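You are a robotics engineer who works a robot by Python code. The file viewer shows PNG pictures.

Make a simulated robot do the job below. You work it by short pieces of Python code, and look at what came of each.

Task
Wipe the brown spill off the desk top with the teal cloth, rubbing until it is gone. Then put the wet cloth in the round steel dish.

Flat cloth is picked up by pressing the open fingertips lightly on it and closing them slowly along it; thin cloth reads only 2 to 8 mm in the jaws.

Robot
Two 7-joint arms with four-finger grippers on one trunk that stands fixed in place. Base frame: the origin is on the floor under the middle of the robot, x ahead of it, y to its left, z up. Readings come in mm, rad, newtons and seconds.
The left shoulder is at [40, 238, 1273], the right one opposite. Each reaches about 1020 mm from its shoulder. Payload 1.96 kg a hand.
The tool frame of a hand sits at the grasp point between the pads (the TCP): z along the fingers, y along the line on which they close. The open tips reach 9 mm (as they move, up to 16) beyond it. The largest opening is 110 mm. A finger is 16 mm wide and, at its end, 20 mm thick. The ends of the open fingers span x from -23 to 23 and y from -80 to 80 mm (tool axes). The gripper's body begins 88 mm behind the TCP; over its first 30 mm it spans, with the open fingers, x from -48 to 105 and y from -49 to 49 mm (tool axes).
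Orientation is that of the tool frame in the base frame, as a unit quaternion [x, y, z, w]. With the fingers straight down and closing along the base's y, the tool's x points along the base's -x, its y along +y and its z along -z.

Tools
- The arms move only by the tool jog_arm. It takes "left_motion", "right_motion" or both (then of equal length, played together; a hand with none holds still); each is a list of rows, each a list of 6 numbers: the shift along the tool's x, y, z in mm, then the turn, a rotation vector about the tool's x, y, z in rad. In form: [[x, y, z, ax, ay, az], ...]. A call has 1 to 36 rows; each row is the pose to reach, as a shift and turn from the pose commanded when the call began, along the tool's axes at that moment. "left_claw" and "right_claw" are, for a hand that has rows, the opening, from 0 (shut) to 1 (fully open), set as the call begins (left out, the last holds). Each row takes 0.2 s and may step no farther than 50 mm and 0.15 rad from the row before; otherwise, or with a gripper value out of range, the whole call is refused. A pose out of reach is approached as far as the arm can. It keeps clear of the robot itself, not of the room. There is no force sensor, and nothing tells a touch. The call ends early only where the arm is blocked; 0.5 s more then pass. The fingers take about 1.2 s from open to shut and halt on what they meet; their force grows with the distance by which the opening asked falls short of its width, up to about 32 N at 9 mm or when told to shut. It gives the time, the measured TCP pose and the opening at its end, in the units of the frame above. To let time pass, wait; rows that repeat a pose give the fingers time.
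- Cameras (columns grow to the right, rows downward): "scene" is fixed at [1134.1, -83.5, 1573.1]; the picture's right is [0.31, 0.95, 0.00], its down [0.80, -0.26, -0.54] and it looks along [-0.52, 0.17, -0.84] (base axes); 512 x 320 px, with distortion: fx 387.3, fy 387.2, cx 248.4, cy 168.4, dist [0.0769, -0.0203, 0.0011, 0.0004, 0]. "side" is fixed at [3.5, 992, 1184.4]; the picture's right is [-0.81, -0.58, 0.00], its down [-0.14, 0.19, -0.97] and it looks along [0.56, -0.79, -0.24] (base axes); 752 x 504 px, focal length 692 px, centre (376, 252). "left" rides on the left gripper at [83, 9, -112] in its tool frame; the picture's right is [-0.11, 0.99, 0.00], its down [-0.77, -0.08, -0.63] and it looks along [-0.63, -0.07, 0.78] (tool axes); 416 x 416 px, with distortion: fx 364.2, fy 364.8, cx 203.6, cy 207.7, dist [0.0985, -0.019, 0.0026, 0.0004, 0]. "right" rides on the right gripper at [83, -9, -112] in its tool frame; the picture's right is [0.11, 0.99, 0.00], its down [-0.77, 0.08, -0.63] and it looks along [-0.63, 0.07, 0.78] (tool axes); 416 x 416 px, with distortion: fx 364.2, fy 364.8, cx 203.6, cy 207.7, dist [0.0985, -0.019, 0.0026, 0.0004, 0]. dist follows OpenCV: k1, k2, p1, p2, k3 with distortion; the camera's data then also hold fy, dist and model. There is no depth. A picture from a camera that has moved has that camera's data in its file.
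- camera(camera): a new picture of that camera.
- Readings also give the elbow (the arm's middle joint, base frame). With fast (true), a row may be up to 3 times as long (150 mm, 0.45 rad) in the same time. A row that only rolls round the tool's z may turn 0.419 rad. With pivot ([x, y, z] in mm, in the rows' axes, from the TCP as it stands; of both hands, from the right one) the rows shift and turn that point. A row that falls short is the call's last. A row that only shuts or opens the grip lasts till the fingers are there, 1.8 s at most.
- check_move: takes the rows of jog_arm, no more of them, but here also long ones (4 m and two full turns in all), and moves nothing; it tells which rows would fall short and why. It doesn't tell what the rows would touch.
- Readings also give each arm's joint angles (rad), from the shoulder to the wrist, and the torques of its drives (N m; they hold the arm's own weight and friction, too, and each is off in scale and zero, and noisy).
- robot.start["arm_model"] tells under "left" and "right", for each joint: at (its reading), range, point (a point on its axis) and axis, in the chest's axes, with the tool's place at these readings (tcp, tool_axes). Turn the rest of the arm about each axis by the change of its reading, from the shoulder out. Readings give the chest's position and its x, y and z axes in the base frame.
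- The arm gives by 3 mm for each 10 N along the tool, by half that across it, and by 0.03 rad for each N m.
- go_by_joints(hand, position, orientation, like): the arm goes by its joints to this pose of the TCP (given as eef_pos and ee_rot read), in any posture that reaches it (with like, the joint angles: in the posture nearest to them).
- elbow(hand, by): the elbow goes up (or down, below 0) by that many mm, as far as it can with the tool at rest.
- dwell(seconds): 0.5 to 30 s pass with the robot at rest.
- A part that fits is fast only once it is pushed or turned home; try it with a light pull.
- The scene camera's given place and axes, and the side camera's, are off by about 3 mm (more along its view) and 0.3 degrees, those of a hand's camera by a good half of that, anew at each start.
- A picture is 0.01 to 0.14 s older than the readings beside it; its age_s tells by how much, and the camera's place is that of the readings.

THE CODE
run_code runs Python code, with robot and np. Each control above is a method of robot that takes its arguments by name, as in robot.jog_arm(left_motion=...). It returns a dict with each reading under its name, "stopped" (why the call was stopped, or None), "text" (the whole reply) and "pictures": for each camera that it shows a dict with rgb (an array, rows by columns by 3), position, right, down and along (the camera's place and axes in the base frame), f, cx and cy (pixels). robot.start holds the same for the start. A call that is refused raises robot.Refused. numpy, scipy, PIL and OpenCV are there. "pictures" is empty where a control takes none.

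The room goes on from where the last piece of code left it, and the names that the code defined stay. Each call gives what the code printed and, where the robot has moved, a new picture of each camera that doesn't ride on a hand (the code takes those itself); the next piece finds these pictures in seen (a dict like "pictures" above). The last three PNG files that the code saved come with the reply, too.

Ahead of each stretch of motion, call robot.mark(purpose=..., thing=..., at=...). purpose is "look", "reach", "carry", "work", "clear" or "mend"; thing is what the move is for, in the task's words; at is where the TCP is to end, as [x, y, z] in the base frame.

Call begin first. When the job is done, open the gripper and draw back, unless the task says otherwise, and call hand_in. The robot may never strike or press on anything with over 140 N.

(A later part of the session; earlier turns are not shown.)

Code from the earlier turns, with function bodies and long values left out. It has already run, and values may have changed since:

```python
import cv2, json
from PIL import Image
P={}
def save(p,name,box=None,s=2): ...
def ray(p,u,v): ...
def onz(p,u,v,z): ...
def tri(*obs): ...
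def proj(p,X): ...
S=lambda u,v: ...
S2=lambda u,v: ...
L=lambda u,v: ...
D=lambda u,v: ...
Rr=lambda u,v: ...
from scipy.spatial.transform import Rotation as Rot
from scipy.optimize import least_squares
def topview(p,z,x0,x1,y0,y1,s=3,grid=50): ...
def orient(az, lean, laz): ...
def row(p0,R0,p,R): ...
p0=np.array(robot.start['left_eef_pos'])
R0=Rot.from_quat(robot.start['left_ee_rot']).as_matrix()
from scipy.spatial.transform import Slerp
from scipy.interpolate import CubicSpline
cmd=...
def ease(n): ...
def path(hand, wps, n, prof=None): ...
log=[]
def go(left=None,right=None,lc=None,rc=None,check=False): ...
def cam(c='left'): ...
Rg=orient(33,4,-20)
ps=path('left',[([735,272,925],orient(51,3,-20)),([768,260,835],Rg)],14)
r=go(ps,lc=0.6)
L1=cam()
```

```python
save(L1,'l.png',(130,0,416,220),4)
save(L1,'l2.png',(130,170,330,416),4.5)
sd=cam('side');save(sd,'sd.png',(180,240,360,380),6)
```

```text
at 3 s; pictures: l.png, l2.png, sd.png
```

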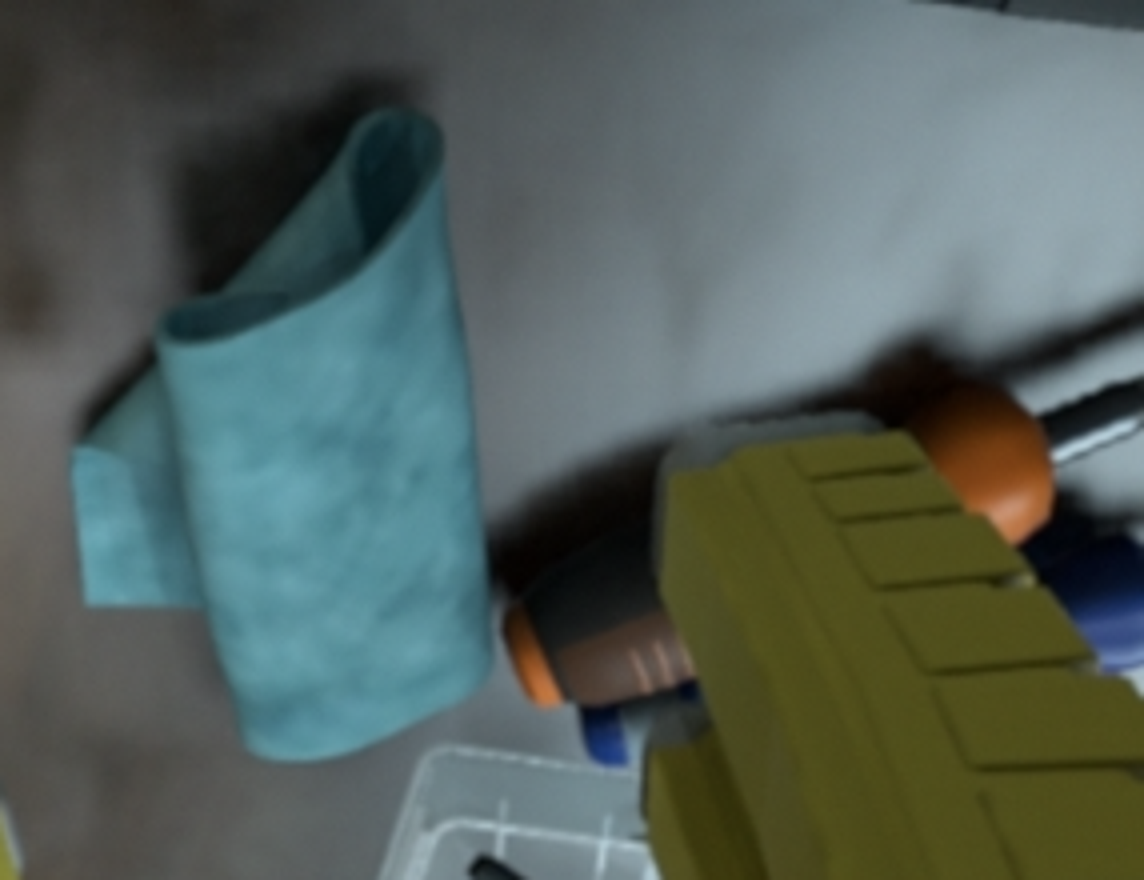

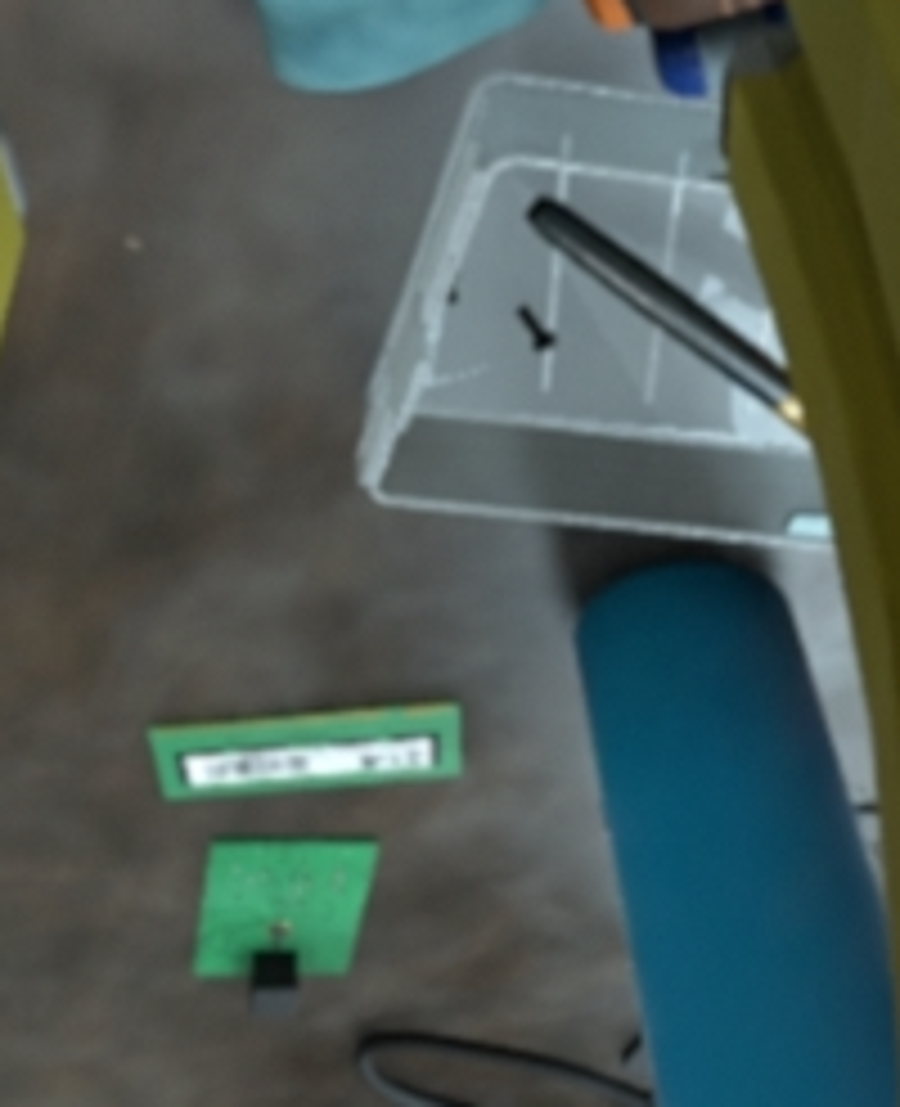

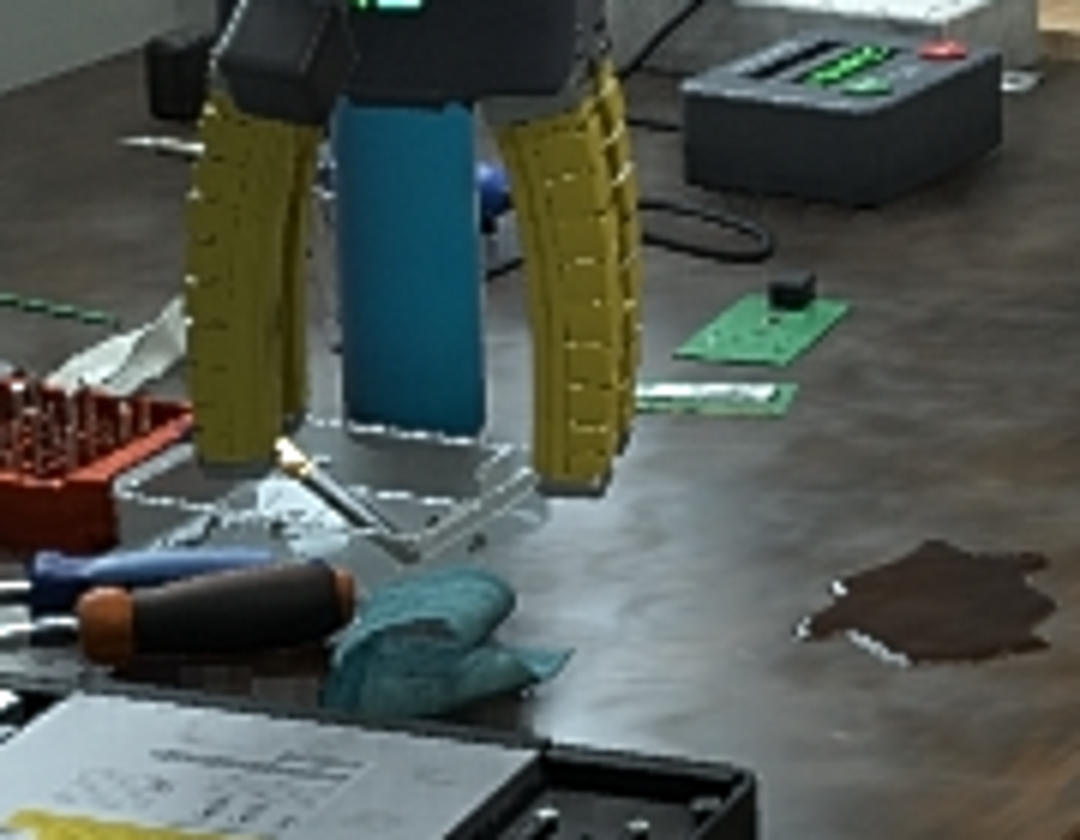

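```python
A=lambda u,v:(L1,130+u/4-.5,v/4-.5)
B=lambda u,v:(L1,130+u/4.5-.5,170+v/4.5-.5)
pts={ # name:(obs, height above desk or None)
'sp1':([S(465,300),L(298,358)],0.5),
'sp2':([S(357,215),L(45,85),D(1025,340)],0.5),
'sp3':([S(410,355),L(168,430),D(815,328)],0.5),
'crumb':([S(509,186),L(443,123),D(850,412)],0.5),
'crumb2':([L(333,603),B(133,243)],0.5),
'ram1':([S(272,628),Rr(622,555),D(812,142),B(150,730)],2),
'ram2':([S(226,677),Rr(580,563),D(815,121),B(168,800)],2),
'ram3':([S(391,733),Rr(640,617),B(460,704),D(638,142)],2),
'ram4':([S(346,782),Rr(597,624),B(462,775)],2),
'pcb1':([S(205,731),Rr(546,578),D(805,104),B(211,842)],1.6),
'pcb2':([S(263,803),B(381,843),D(712,97)],1.6),
'pcb3':([S(69,838),B(194,975),Rr(444,588),D(860,55)],1.6),
'blue':([S(1030,636),L(1017,1048)],None),
'orange':([S2(960,735),L(982,895),D(108,338)],None),
'flap1':([S2(197,372),L(535,510),D(626,343),A(86,605)],None),
'flap2':([S2(295,277),L(625,473),A(73,447)],None),
'screw':([S2(188,822),L(437,808),B(535,328)],None),
'brush':([S2(272,708),L(518,770),B(535,203)],None),
'dvd1':([S(700,160),L(845,265),D(600,425)],None),
'dvd2':([S(897,345),L(1043,720),D(215,378)],None),
'pin1':([S(678,94),L(881,56),D(681,490)],None),
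'pin2':([S(710,124),L(925,167),D(606,482)],None),
}
def cid(p):
    return 0 if p is P['scene'] else 1 if p is P['side'] else 3 if p is P['right'] else 2
def corr(p,c):
    R=np.array([p['right'],p['down'],p['along']]).T
    q=dict(p);q['position']=np.asarray(p['position'])+R@c[:3];R2=R@Rot.from_rotvec(c[3:]).as_matrix()
    q['right'],q['down'],q['along']=R2.T;return q
names=list(pts)
x0=np.r_[np.zeros(24),745,np.concatenate([tri(*pts[n][0])[0] for n in names])]
def res(x):
    C=x[:24].reshape(4,6);zt=x[24];X=x[25:].reshape(-1,3);o=[]
    for i,k in enumerate([1,1,.55,.55]): o+=list(C[i,:3]/(np.array([2,2,4])*k))+list(C[i,3:]/(0.004*k))
    for n,Xi in zip(names,X):
        for p,u,v in pts[n][0]: o+=list((proj(corr(p,C[cid(p)]),Xi)[0]-[u,v])/0.5)
        if pts[n][1] is not None:o.append((Xi[2]-zt-pts[n][1])/1.)
    return np.array(o)
sol=least_squares(res,x0,loss='soft_l1',x_scale='jac');CC=sol.x[:24].reshape(4,6);zt=sol.x[24]
print(CC.round(4),'zt',zt,'sd',np.sqrt(np.linalg.inv(sol.jac.T@sol.jac)[24,24]),np.sqrt(np.mean(sol.fun**2)))
for n,X in zip(names,sol.x[25:].reshape(-1,3)):print(n,X.round(1))
fix=lambda o:(corr(o[0],CC[cid(o[0])]),o[1],o[2])
T=lambda *o:tri(*map(fix,o))
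print('A',T(S2(432,202),L(728,516),A(165,325)))
print('B',T(S2(578,290),L(858,555),A(425,112)))
print('C',T(S2(228,478),L(520,630),A(252,752)))
print('D',T(S2(402,558),L(640,714),A(490,675)))
print('butt',T(S2(432,560),L(665,730),A(522,655),D(440,295)))
print('collar',T(S2(755,658),L(862,835),A(980,465),D(238,320)))
print('tray',T(S2(318,573),L(565,715),B(490,80)))
```

```text
[[ 1.9960e-01 -1.3979e+00  7.8553e+00  3.9000e-03  1.1000e-03  2.1000e-03]
 [ 1.1633e+00  5.3770e-01 -4.7240e-01 -4.5000e-03  2.6000e-03 -2.8000e-03]
 [-1.9049e+00  5.3910e-01  2.8849e+00 -2.8000e-03 -4.0000e-04 -2.0000e-04]
 [-1.1688e+00  7.7920e-01  3.8110e-01 -1.0000e-03 -3.1000e-03  1.0000e-04]] zt 750.4392572846704 sd 1.7463333439626336 1.4712608925036257
sp1 [716.  165.9 750.9]
sp2 [654.2 131.5 751.4]
sp3 [735.3 130.  749.7]
crumb [661.8 212.  751.3]
crumb2 [784.2 156.3 750.8]
ram1 [843.4  22.6 752.3]
ram2 [858.   -1.5 752.8]
ram3 [901.6  57.6 752.3]
ram4 [916.5  32.1 752.5]
pcb1 [876.7 -18.  751.9]
pcb2 [914.   -3.1 752.2]
pcb3 [901.2 -83.2 752.1]
blue [947.6 330.7 759.1]
orange [883.5 321.8 759.6]
flap1 [755.9 213.4 753. ]
flap2 [744.3 238.8 757.2]
screw [852.5 168.4 753.7]
brush [836.1 194.7 755.9]
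dvd1 [686.  298.3 770.9]
dvd2 [809.6 340.1 770.8]
pin1 [644.2 308.7 765.2]
pin2 [666.8 316.4 764.7]
A (array([745.4, 267.2, 776.6]), [1.0, 1.4, 0.6])
B (array([766.4, 295.5, 759. ]), [1.0, 1.3, 0.7])
C (array([786.9, 205.2, 761.6]), [0.3, 1.0, 0.9])
D (array([814.5, 232.3, 760.3]), [0.2, 0.2, 0.3])
butt (array([817.3, 238.1, 762.7]), [1.1, 0.9, 1.2, 1.0])
collar (array([857. , 289.9, 761.7]), [0.3, 1.2, 1.0, 0.8])
tray (array([813.6, 214.2, 761.1]), [1.1, 1.5, 2.3])
at 3 s; pictures: none, as the robot has not moved
```

```python
pm=np.array(r['left_eef_pos']);Rm=Rot.from_quat(r['left_ee_rot']).as_matrix()
sdc=corr(sd,CC[1])
for (u,v) in [(537,492),(603,497),(200,470),(272,470)]:
    o,d=ray(sdc,180+u/6-.5,240+v/6-.5);ot=Rm.T@(o-pm);dt=Rm.T@d
    print('side tip',(ot+dt*(23-ot[0])/dt[0]).round(1))
for (u,v) in [(155,330),(272,325),(296,400),(322,485),(340,540),(750,268),(865,260),(735,350),(727,460)]:
    o,d=ray(L1,u/2.5-.5,v/2.5-.5);ot=Rm.T@(o-pm);dt=Rm.T@d
    print('hand tip',(u,v),(ot+dt*(14-ot[2])/dt[2]).round(1))
L1c=corr(L1,CC[2]);Sc=corr(P['scene'],CC[0]);L0c=corr(P['left'],CC[2])
c=np.array([766.5,262.5]);e1=np.array([np.cos(np.radians(34)),np.sin(np.radians(34))]);e2=np.array([-e1[1],e1[0]])
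ims=[]
for pc in(L1c,L0c,Sc):
    im=topview(pc,762,700,870,180,350,3,grid=20)
    for sy in(1,-1):
        for a,b in((7,23),(-23,-7)):
            q=np.array([c+e1*sy*y+e2*x for y,x in((27,a),(47,a),(47,b),(27,b))])
            cv2.polylines(im,[((q-[700,180])[:,::-1]*3).astype('int32')],True,(255,0,0),1)
    ims.append(im)
Image.fromarray(np.hstack(ims)).save('t2.png')
```

```text
side tip [ 23.  -37.5  12.1]
side tip [ 23.  -54.7  12.5]
side tip [23.  50.4 11.4]
side tip [23.  31.5 10.2]
hand tip (155, 330) [ 22.9 -52.7  14. ]
hand tip (272, 325) [ 22.1 -35.   14. ]
hand tip (296, 400) [  8.7 -34.8  14. ]
hand tip (322, 485) [ -8.5 -34.7  14. ]
hand tip (340, 540) [-21.2 -34.4  14. ]
hand tip (750, 268) [23.6 36.8 14. ]
hand tip (865, 260) [22.8 52.9 14. ]
hand tip (735, 350) [10.4 35.4 14. ]
hand tip (727, 460) [-10.6  35.2  14. ]
at 3 s; pictures: t2.png
```

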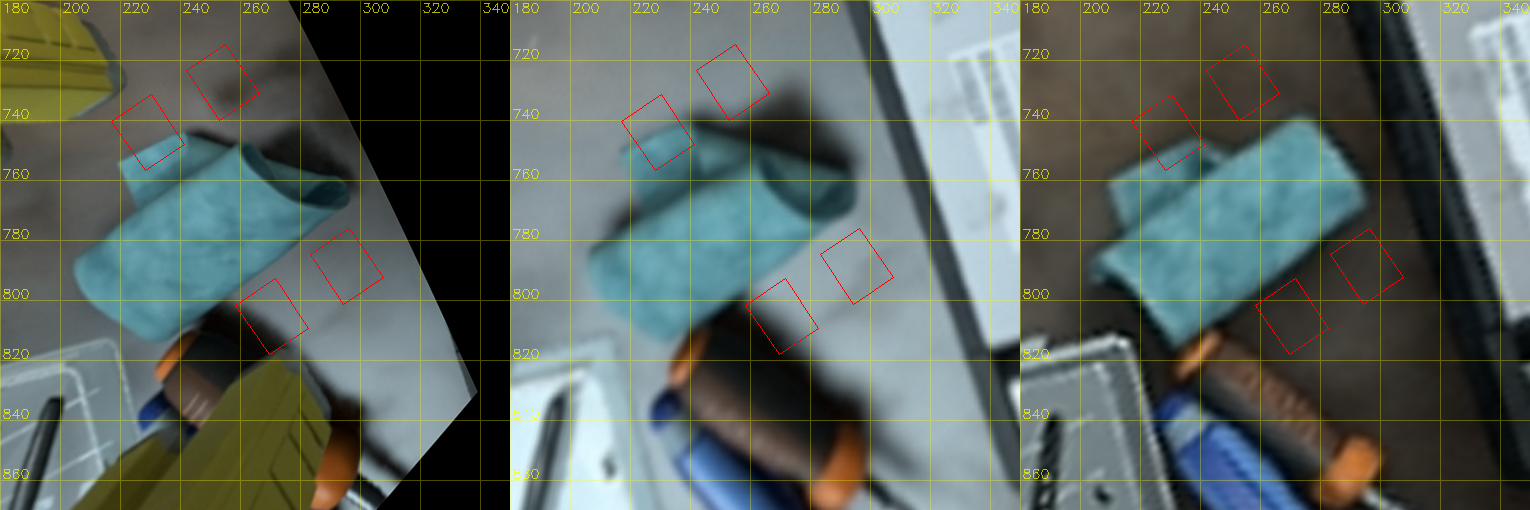

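```python
Rg=orient(34,3,-20)
tgt=[768.5,261.5,771]
robot.mark(purpose='reach',thing='teal cloth',at=tgt)
r=go(path('left',[(tgt,Rg)],7),lc=0.48)
L2=cam();save(L2,'l.png',s=2.5)
sd=cam('side');save(sd,'sd.png',(180,260,360,380),6)
```

```text
left t 5.1 pos [768.5, 262.0, 768.6] err [ 0.   0.5 -2.4] rot err [ 0.002 -0.006 -0.002] w 54.5 stopped None
   q [1.033, 0.257, -0.909, 0.637, 1.367, -1.637, -0.236] tau [31.91, 0.77, 6.01, 2.27, -0.38, -0.26, 0.36] elbow [421.7, 322.8, 1068.2]
at 5 s; pictures: scene, side, l.png, sd.png
```

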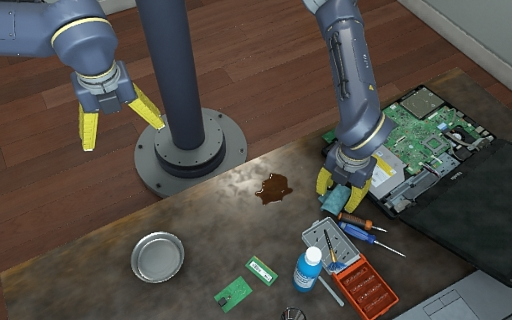

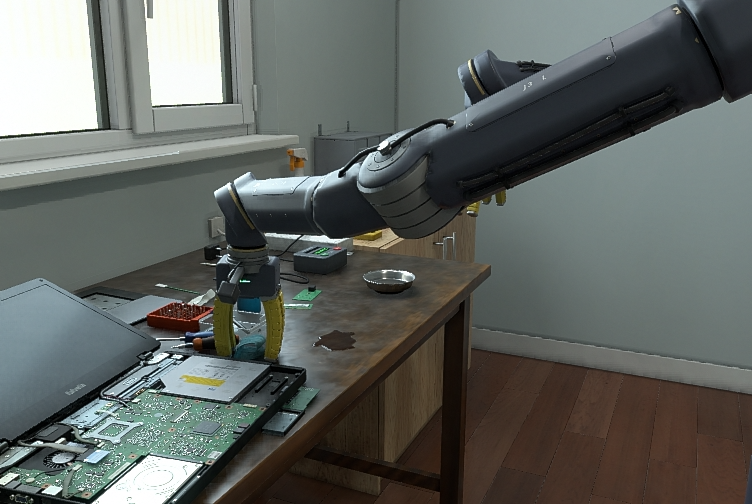

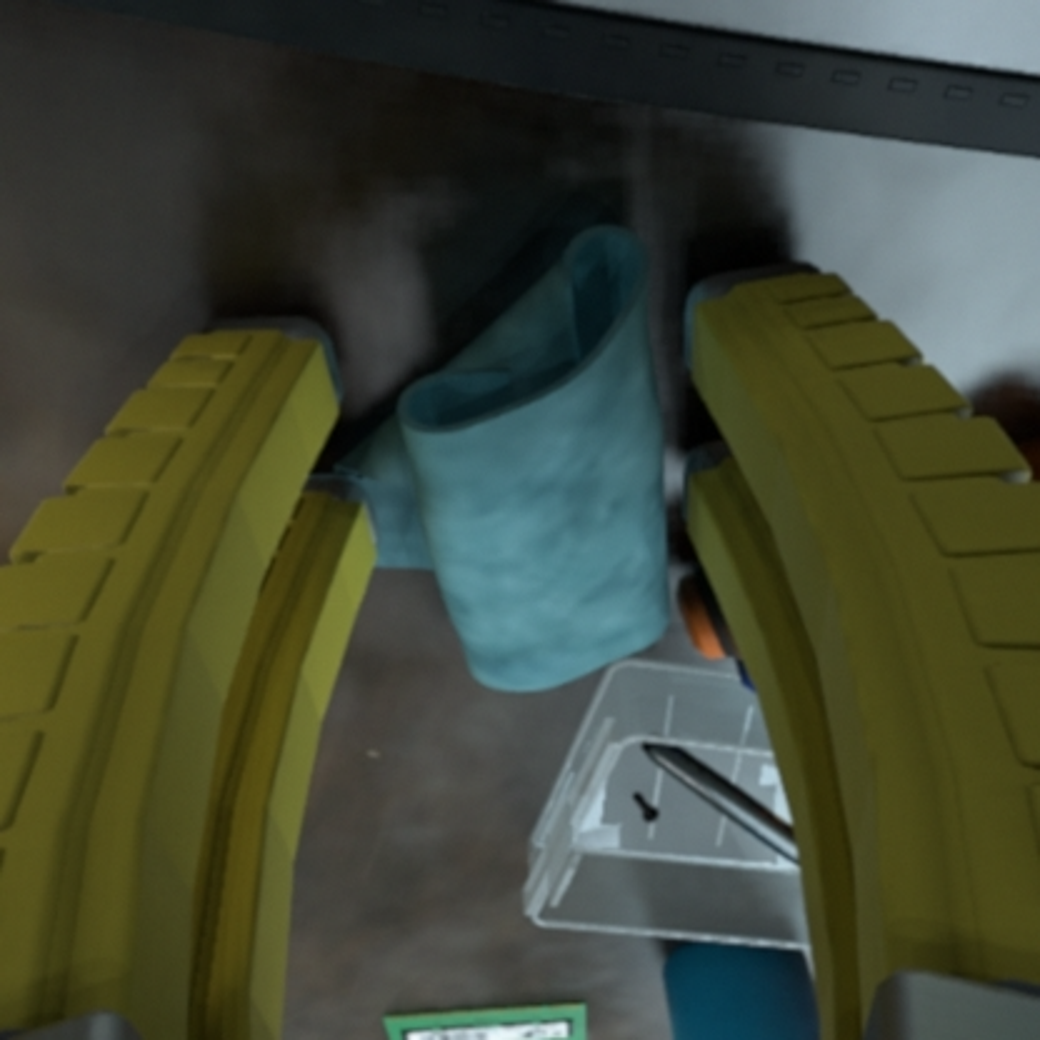

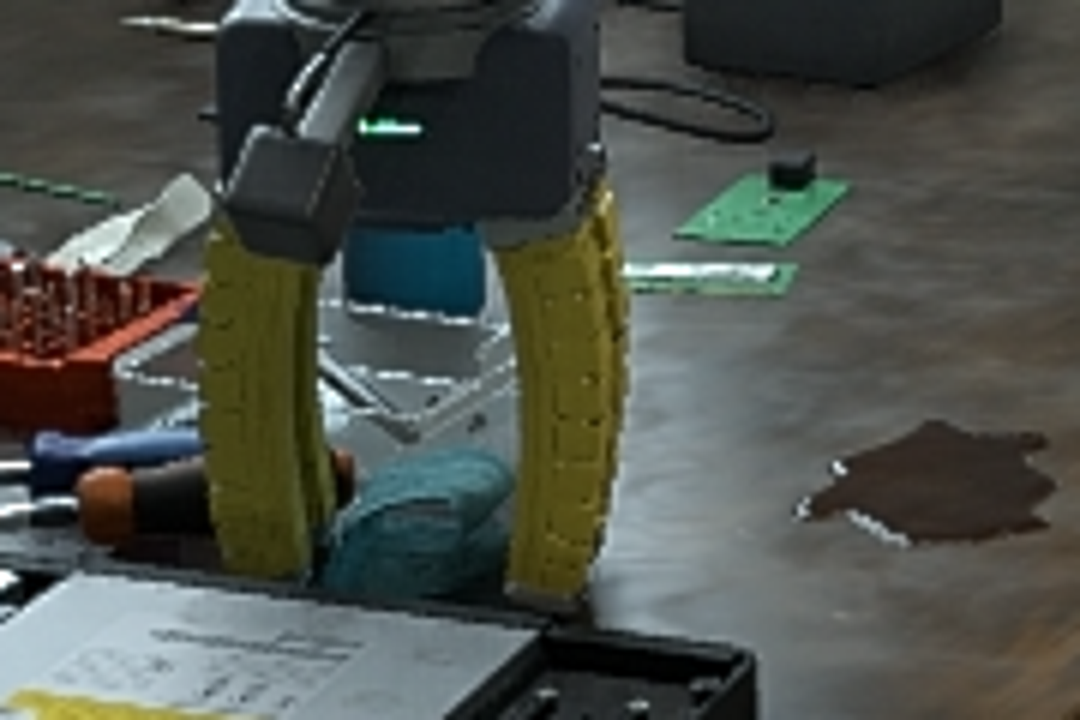

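```python
print(tri((L1c,130+133/4.5-.5,170+243/4.5-.5),(corr(L2,CC[2]),374/2.5-.5,753/2.5-.5),(L0c,333/5-.5,50+603/5-.5)))
tgt=[769.5,262,773.5]
robot.mark(purpose='reach',thing='teal cloth',at=tgt)
r=go(path('left',[(tgt,Rg)],2)+[(np.array(tgt),Rg)]*4,lc=0.0)
L3=cam();save(L3,'l.png',s=2.5)
sd=cam('side');save(sd,'sd.png',(180,260,360,380),6)
sc=cam('scene');save(sc,'s.png',(290,140,400,250),9)
```

```text
(array([784.8, 155.1, 748.2]), [0.7, 1.4, 1.0])
left t 6.6 pos [768.6, 262.3, 772.2] err [-0.9  0.3 -1.3] rot err [ 0.002 -0.006 -0.002] w 0.0 stopped None
   q [1.035, 0.258, -0.908, 0.641, 1.368, -1.642, -0.236] tau [32.46, 0.37, 6.09, 1.64, -0.38, -0.25, 0.4] elbow [423.1, 325.6, 1070.5]
at 7 s; pictures: scene, side, l.png, sd.png, s.png
```

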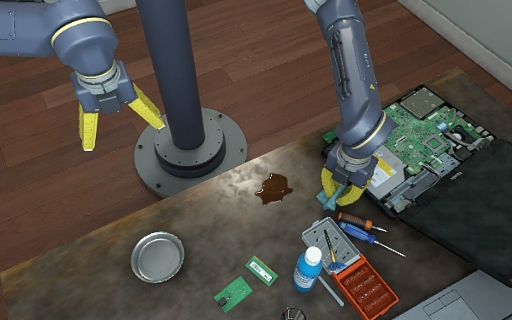

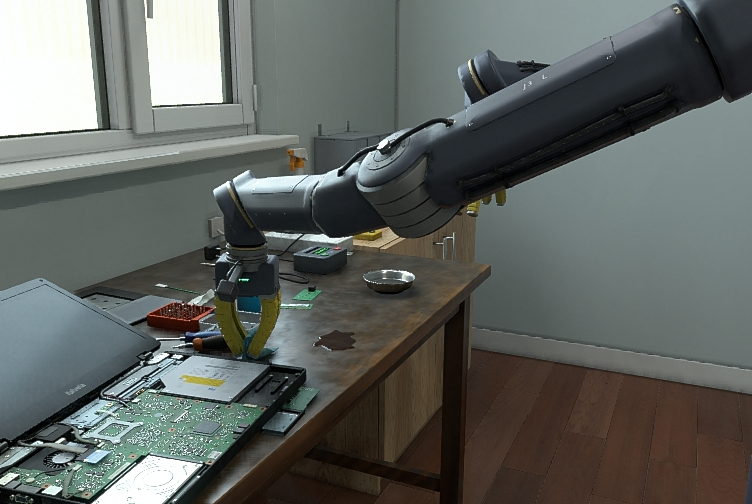

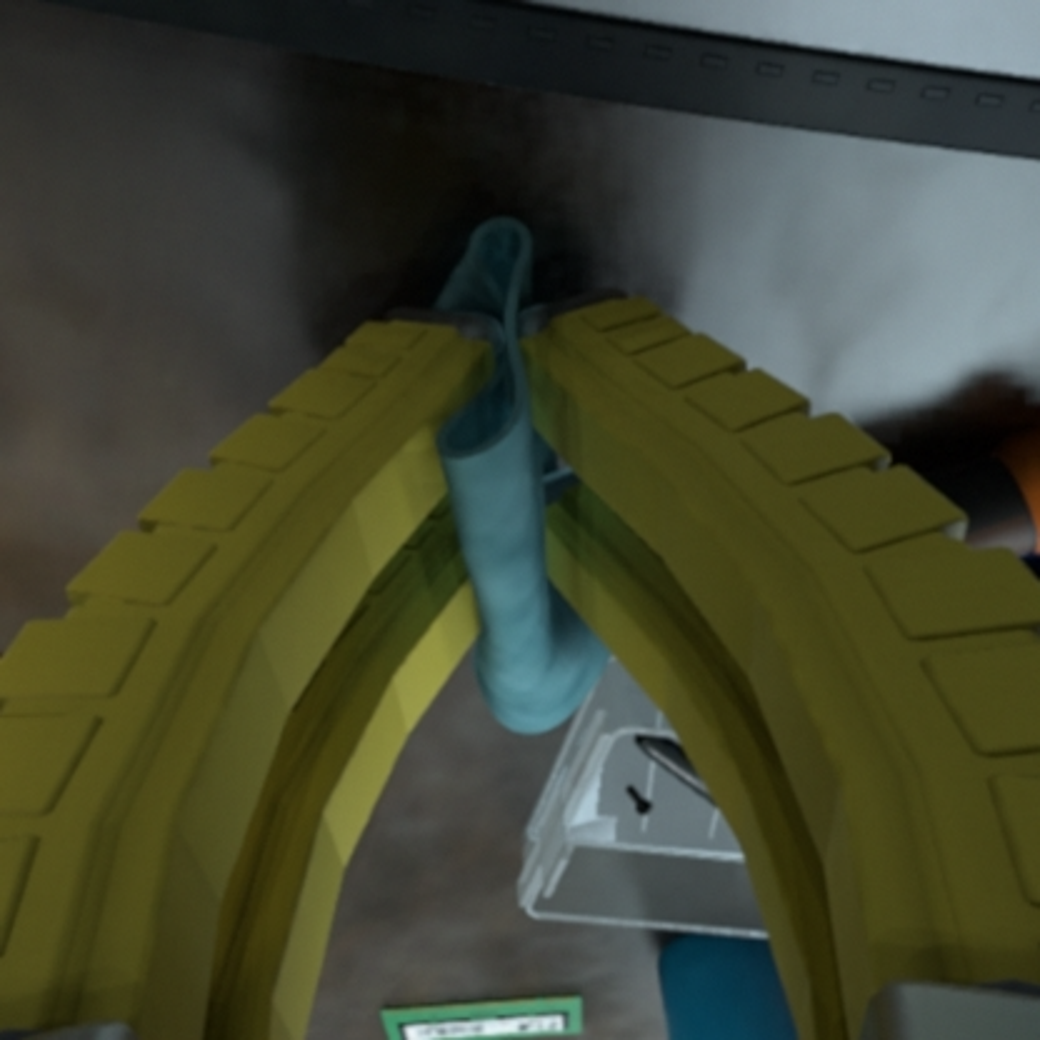

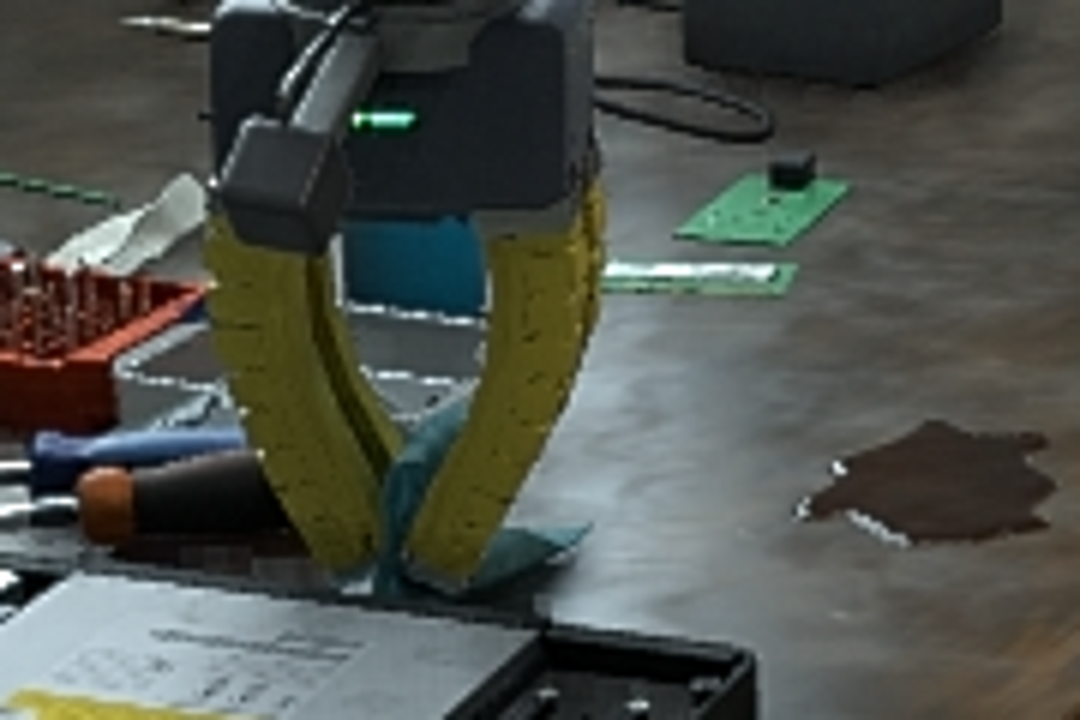

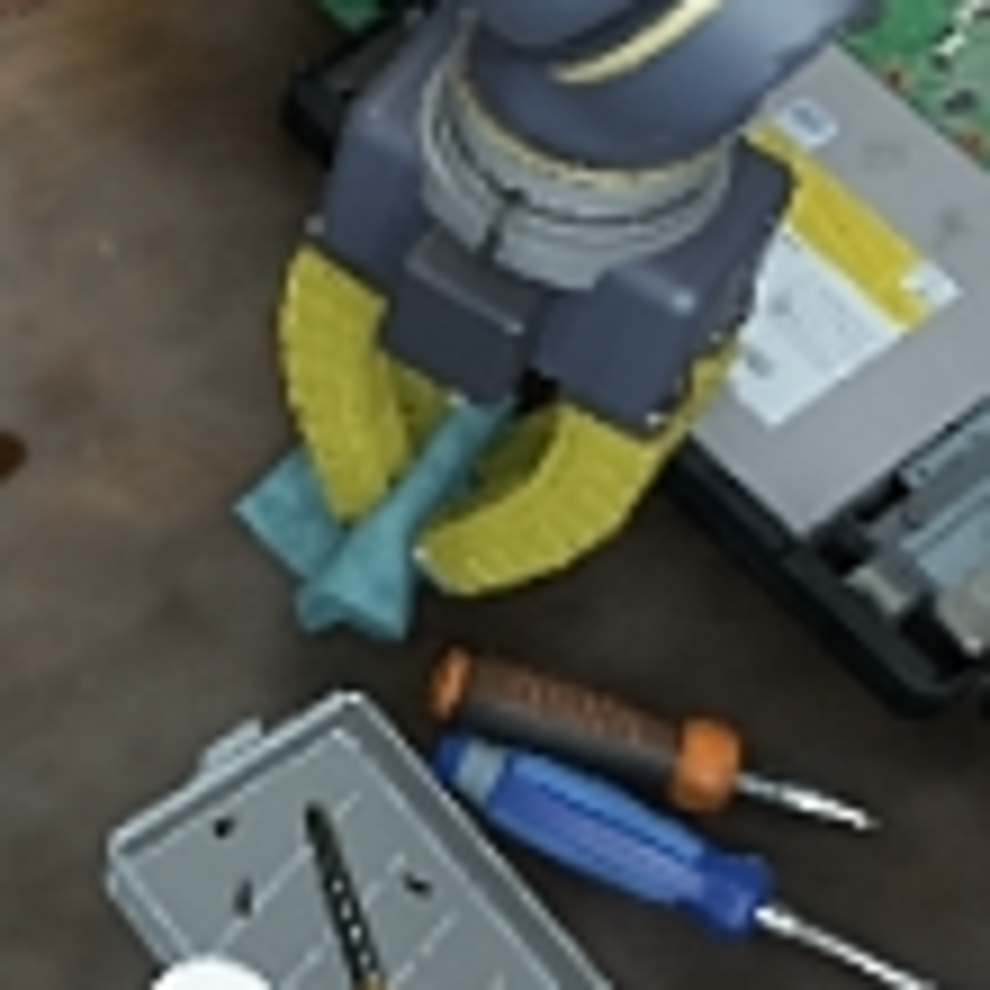

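```python
O=np.array([700,120.])
W=lambda a,b,z:np.r_[O+e1*a+e2*b,z]
tgt=W(-30,28,795);print(tgt)
robot.mark(purpose='carry',thing='teal cloth',at=[float(x) for x in tgt])
r=go(path('left',[([762,255,800],Rg),([715,195,822],Rg),(tgt,Rg)],12))
L4=cam();save(L4,'l.png',s=2.5)
sd=cam('side');save(sd,'sd.png',(240,260,420,380),6)
sc=cam('scene');save(sc,'s.png',(230,120,380,240),7)
```

```text
[659.47147153 126.43726493 795.        ]
left t 10.2 pos [658.0, 127.2, 793.6] err [-1.5  0.8 -1.4] rot err [-0.001  0.    -0.004] w 0.0 stopped None
   q [0.874, 0.318, -0.99, 1.311, 1.48, -1.969, 0.426] tau [28.04, -1.34, 10.27, 2.52, -0.3, -0.17, 0.35] elbow [379.2, 348.1, 1010.7]
at 11 s; pictures: scene, side, l.png, sd.png, s.png
```

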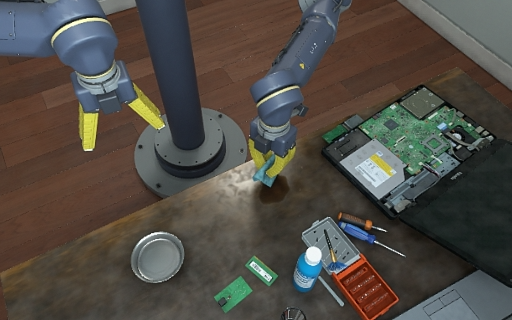

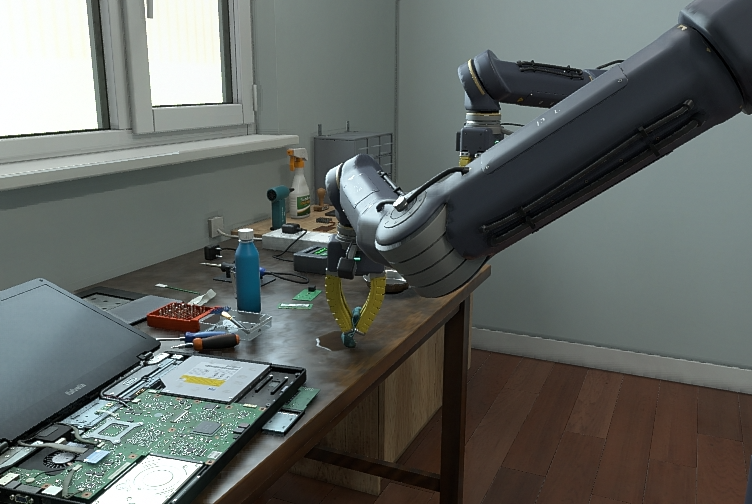

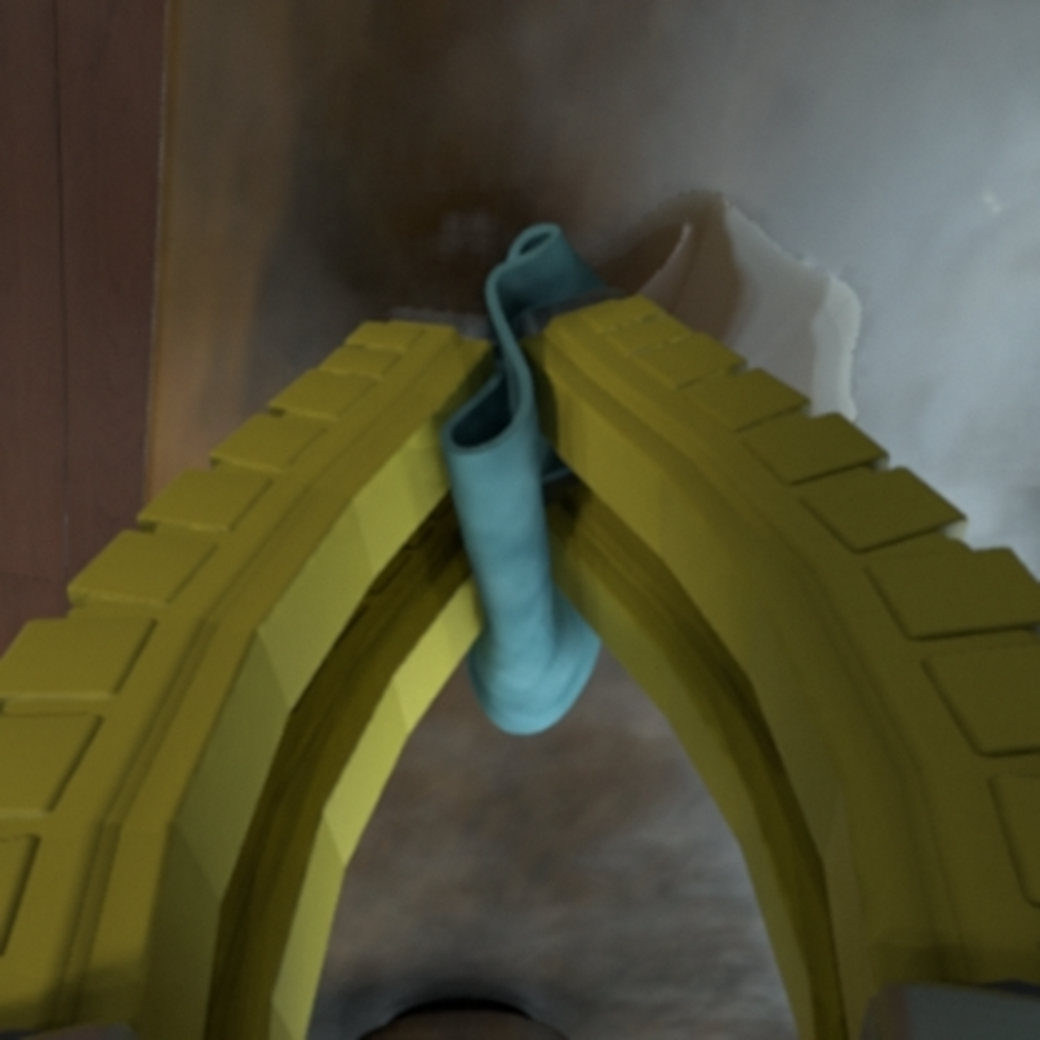

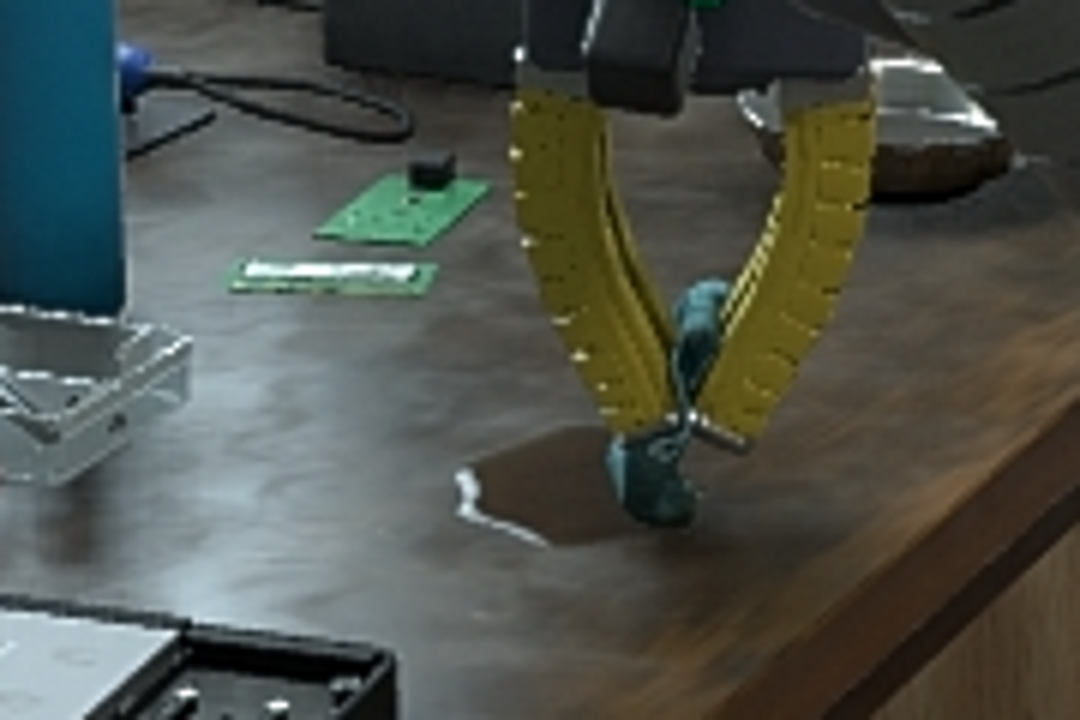

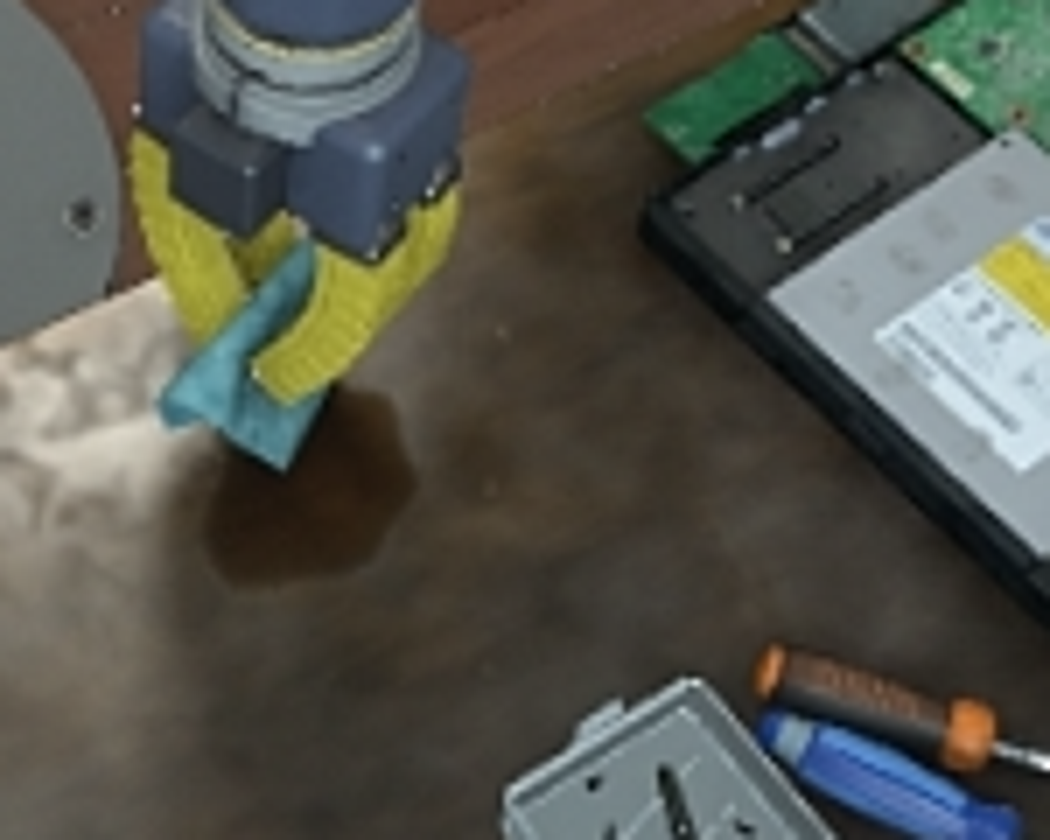

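```python
tgt=W(-18,26,766)
robot.mark(purpose='work',thing='brown spill',at=[float(x) for x in tgt])
r=go(path('left',[(tgt,Rg)],5))
def look():
    global Lh,sd,sc
    Lh=cam();save(Lh,'l.png',s=2)
    sd=cam('side');save(sd,'sd.png',(260,280,420,380),6)
    sc=cam('scene');save(sc,'s.png',(220,130,350,240),7)
look()
```

```text
left t 12.4 pos [669.7, 132.0, 766.1] err [-0.8  0.5  0.1] rot err [-0.001  0.    -0.002] w 0.0 stopped None
   q [0.864, 0.29, -0.984, 1.208, 1.412, -1.881, 0.323] tau [26.57, -0.44, 8.3, 2.51, -0.84, -0.24, 0.43] elbow [377.6, 337.0, 1008.0]
at 13 s; pictures: scene, side, l.png, sd.png, s.png
```

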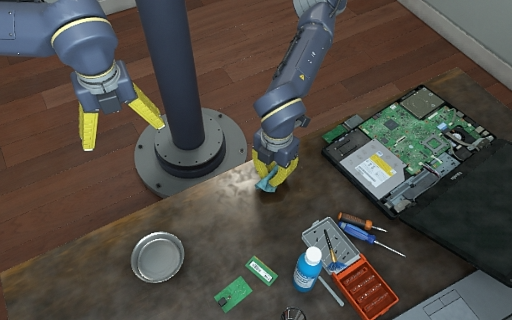

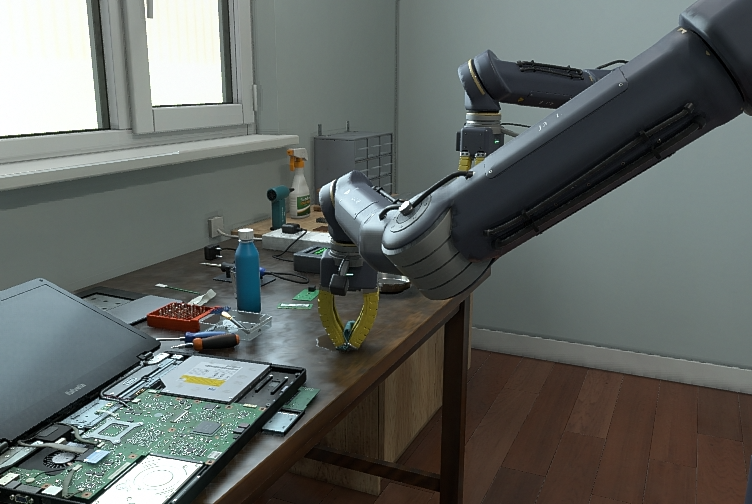

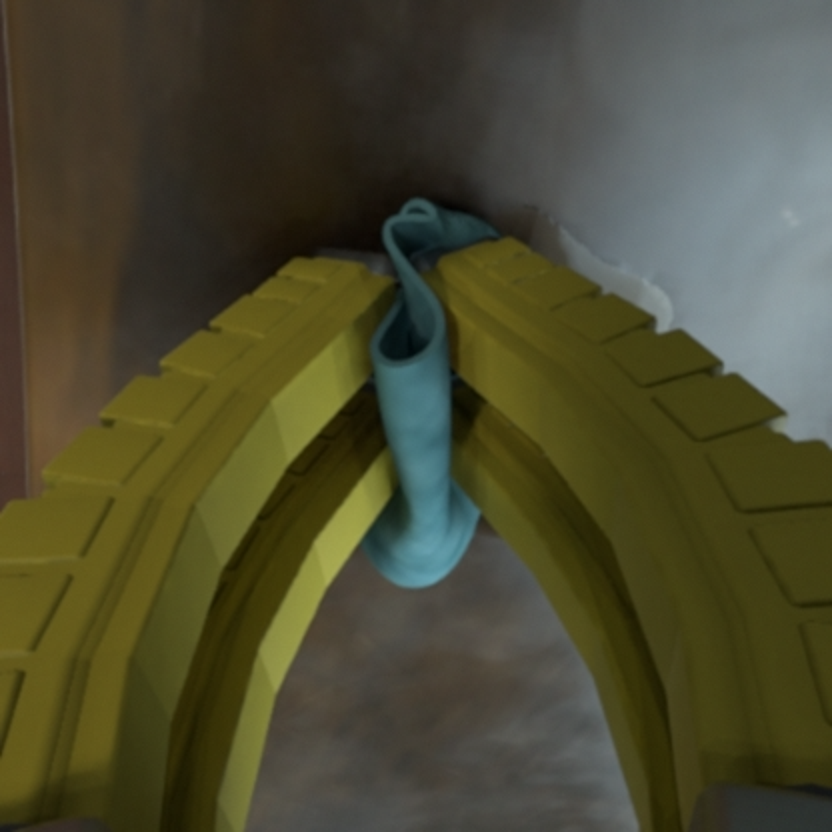

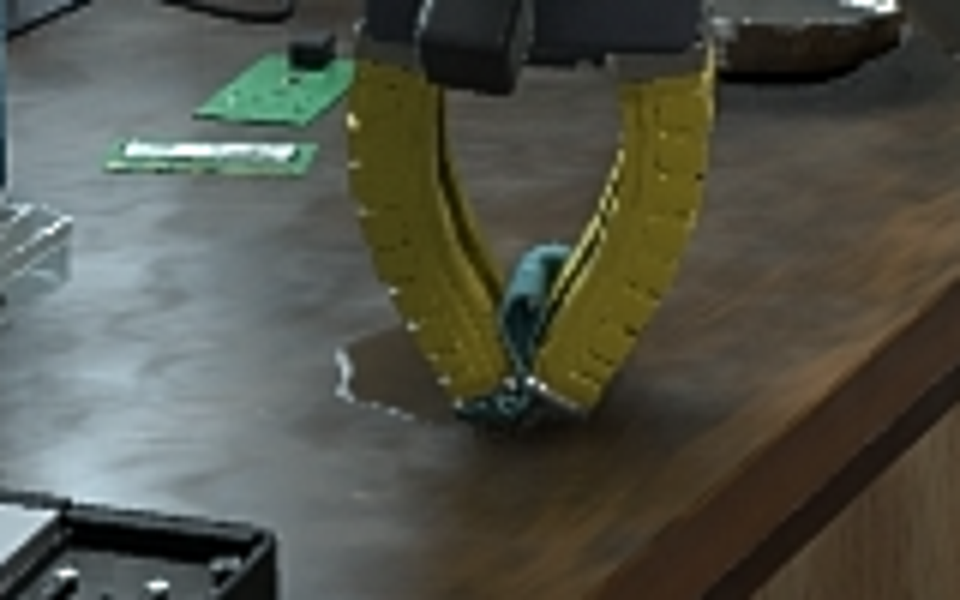

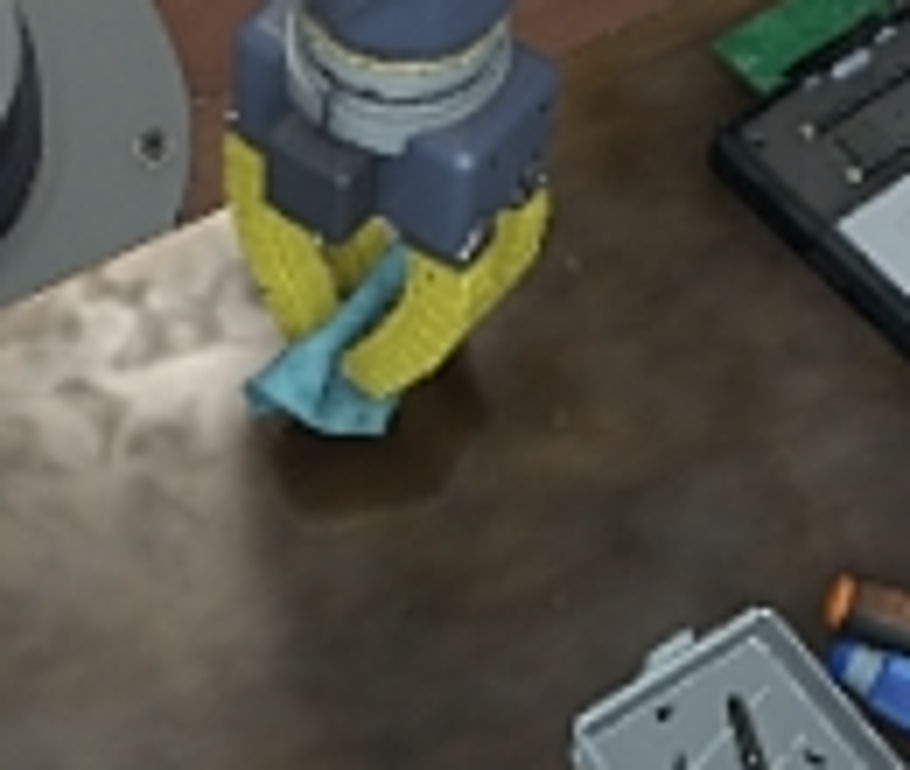

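```python
def strokes(turns,z,step=14,R=None):
    # turns: [(a,b),...] turning points in the spill frame; each stroke eases in and out
    pc,Rc=cmd['left'];R=Rc if R is None else R;out=[];prev=pc
    for a,b in turns:
        q=W(a,b,z);n=max(2,int(round(np.linalg.norm(q-prev)/step)))
        for i in range(1,n+1):
            t=.5-.5*np.cos(np.pi*i/n);p=prev+(q-prev)*t;p[2]=z;out.append((p,R))
        prev=q
    return out
ps=strokes([(40,30),(-42,14)],764.5,12)
robot.mark(purpose='work',thing='brown spill',at=[float(x) for x in ps[-1][0]])
r=go(ps);look()
```

```text
left t 15.7 pos [658.5, 108.1, 765.7] err [ 1.1 -0.   1.2] rot err [ 0.001 -0.005 -0.004] w 0.0 stopped None
   q [0.853, 0.271, -0.998, 1.244, 1.403, -1.902, 0.38] tau [23.25, -4.03, 7.36, 2.23, 1.0, 0.03, 0.26] elbow [379.2, 331.0, 1000.2]
at 16 s; pictures: scene, side, l.png, sd.png, s.png
```

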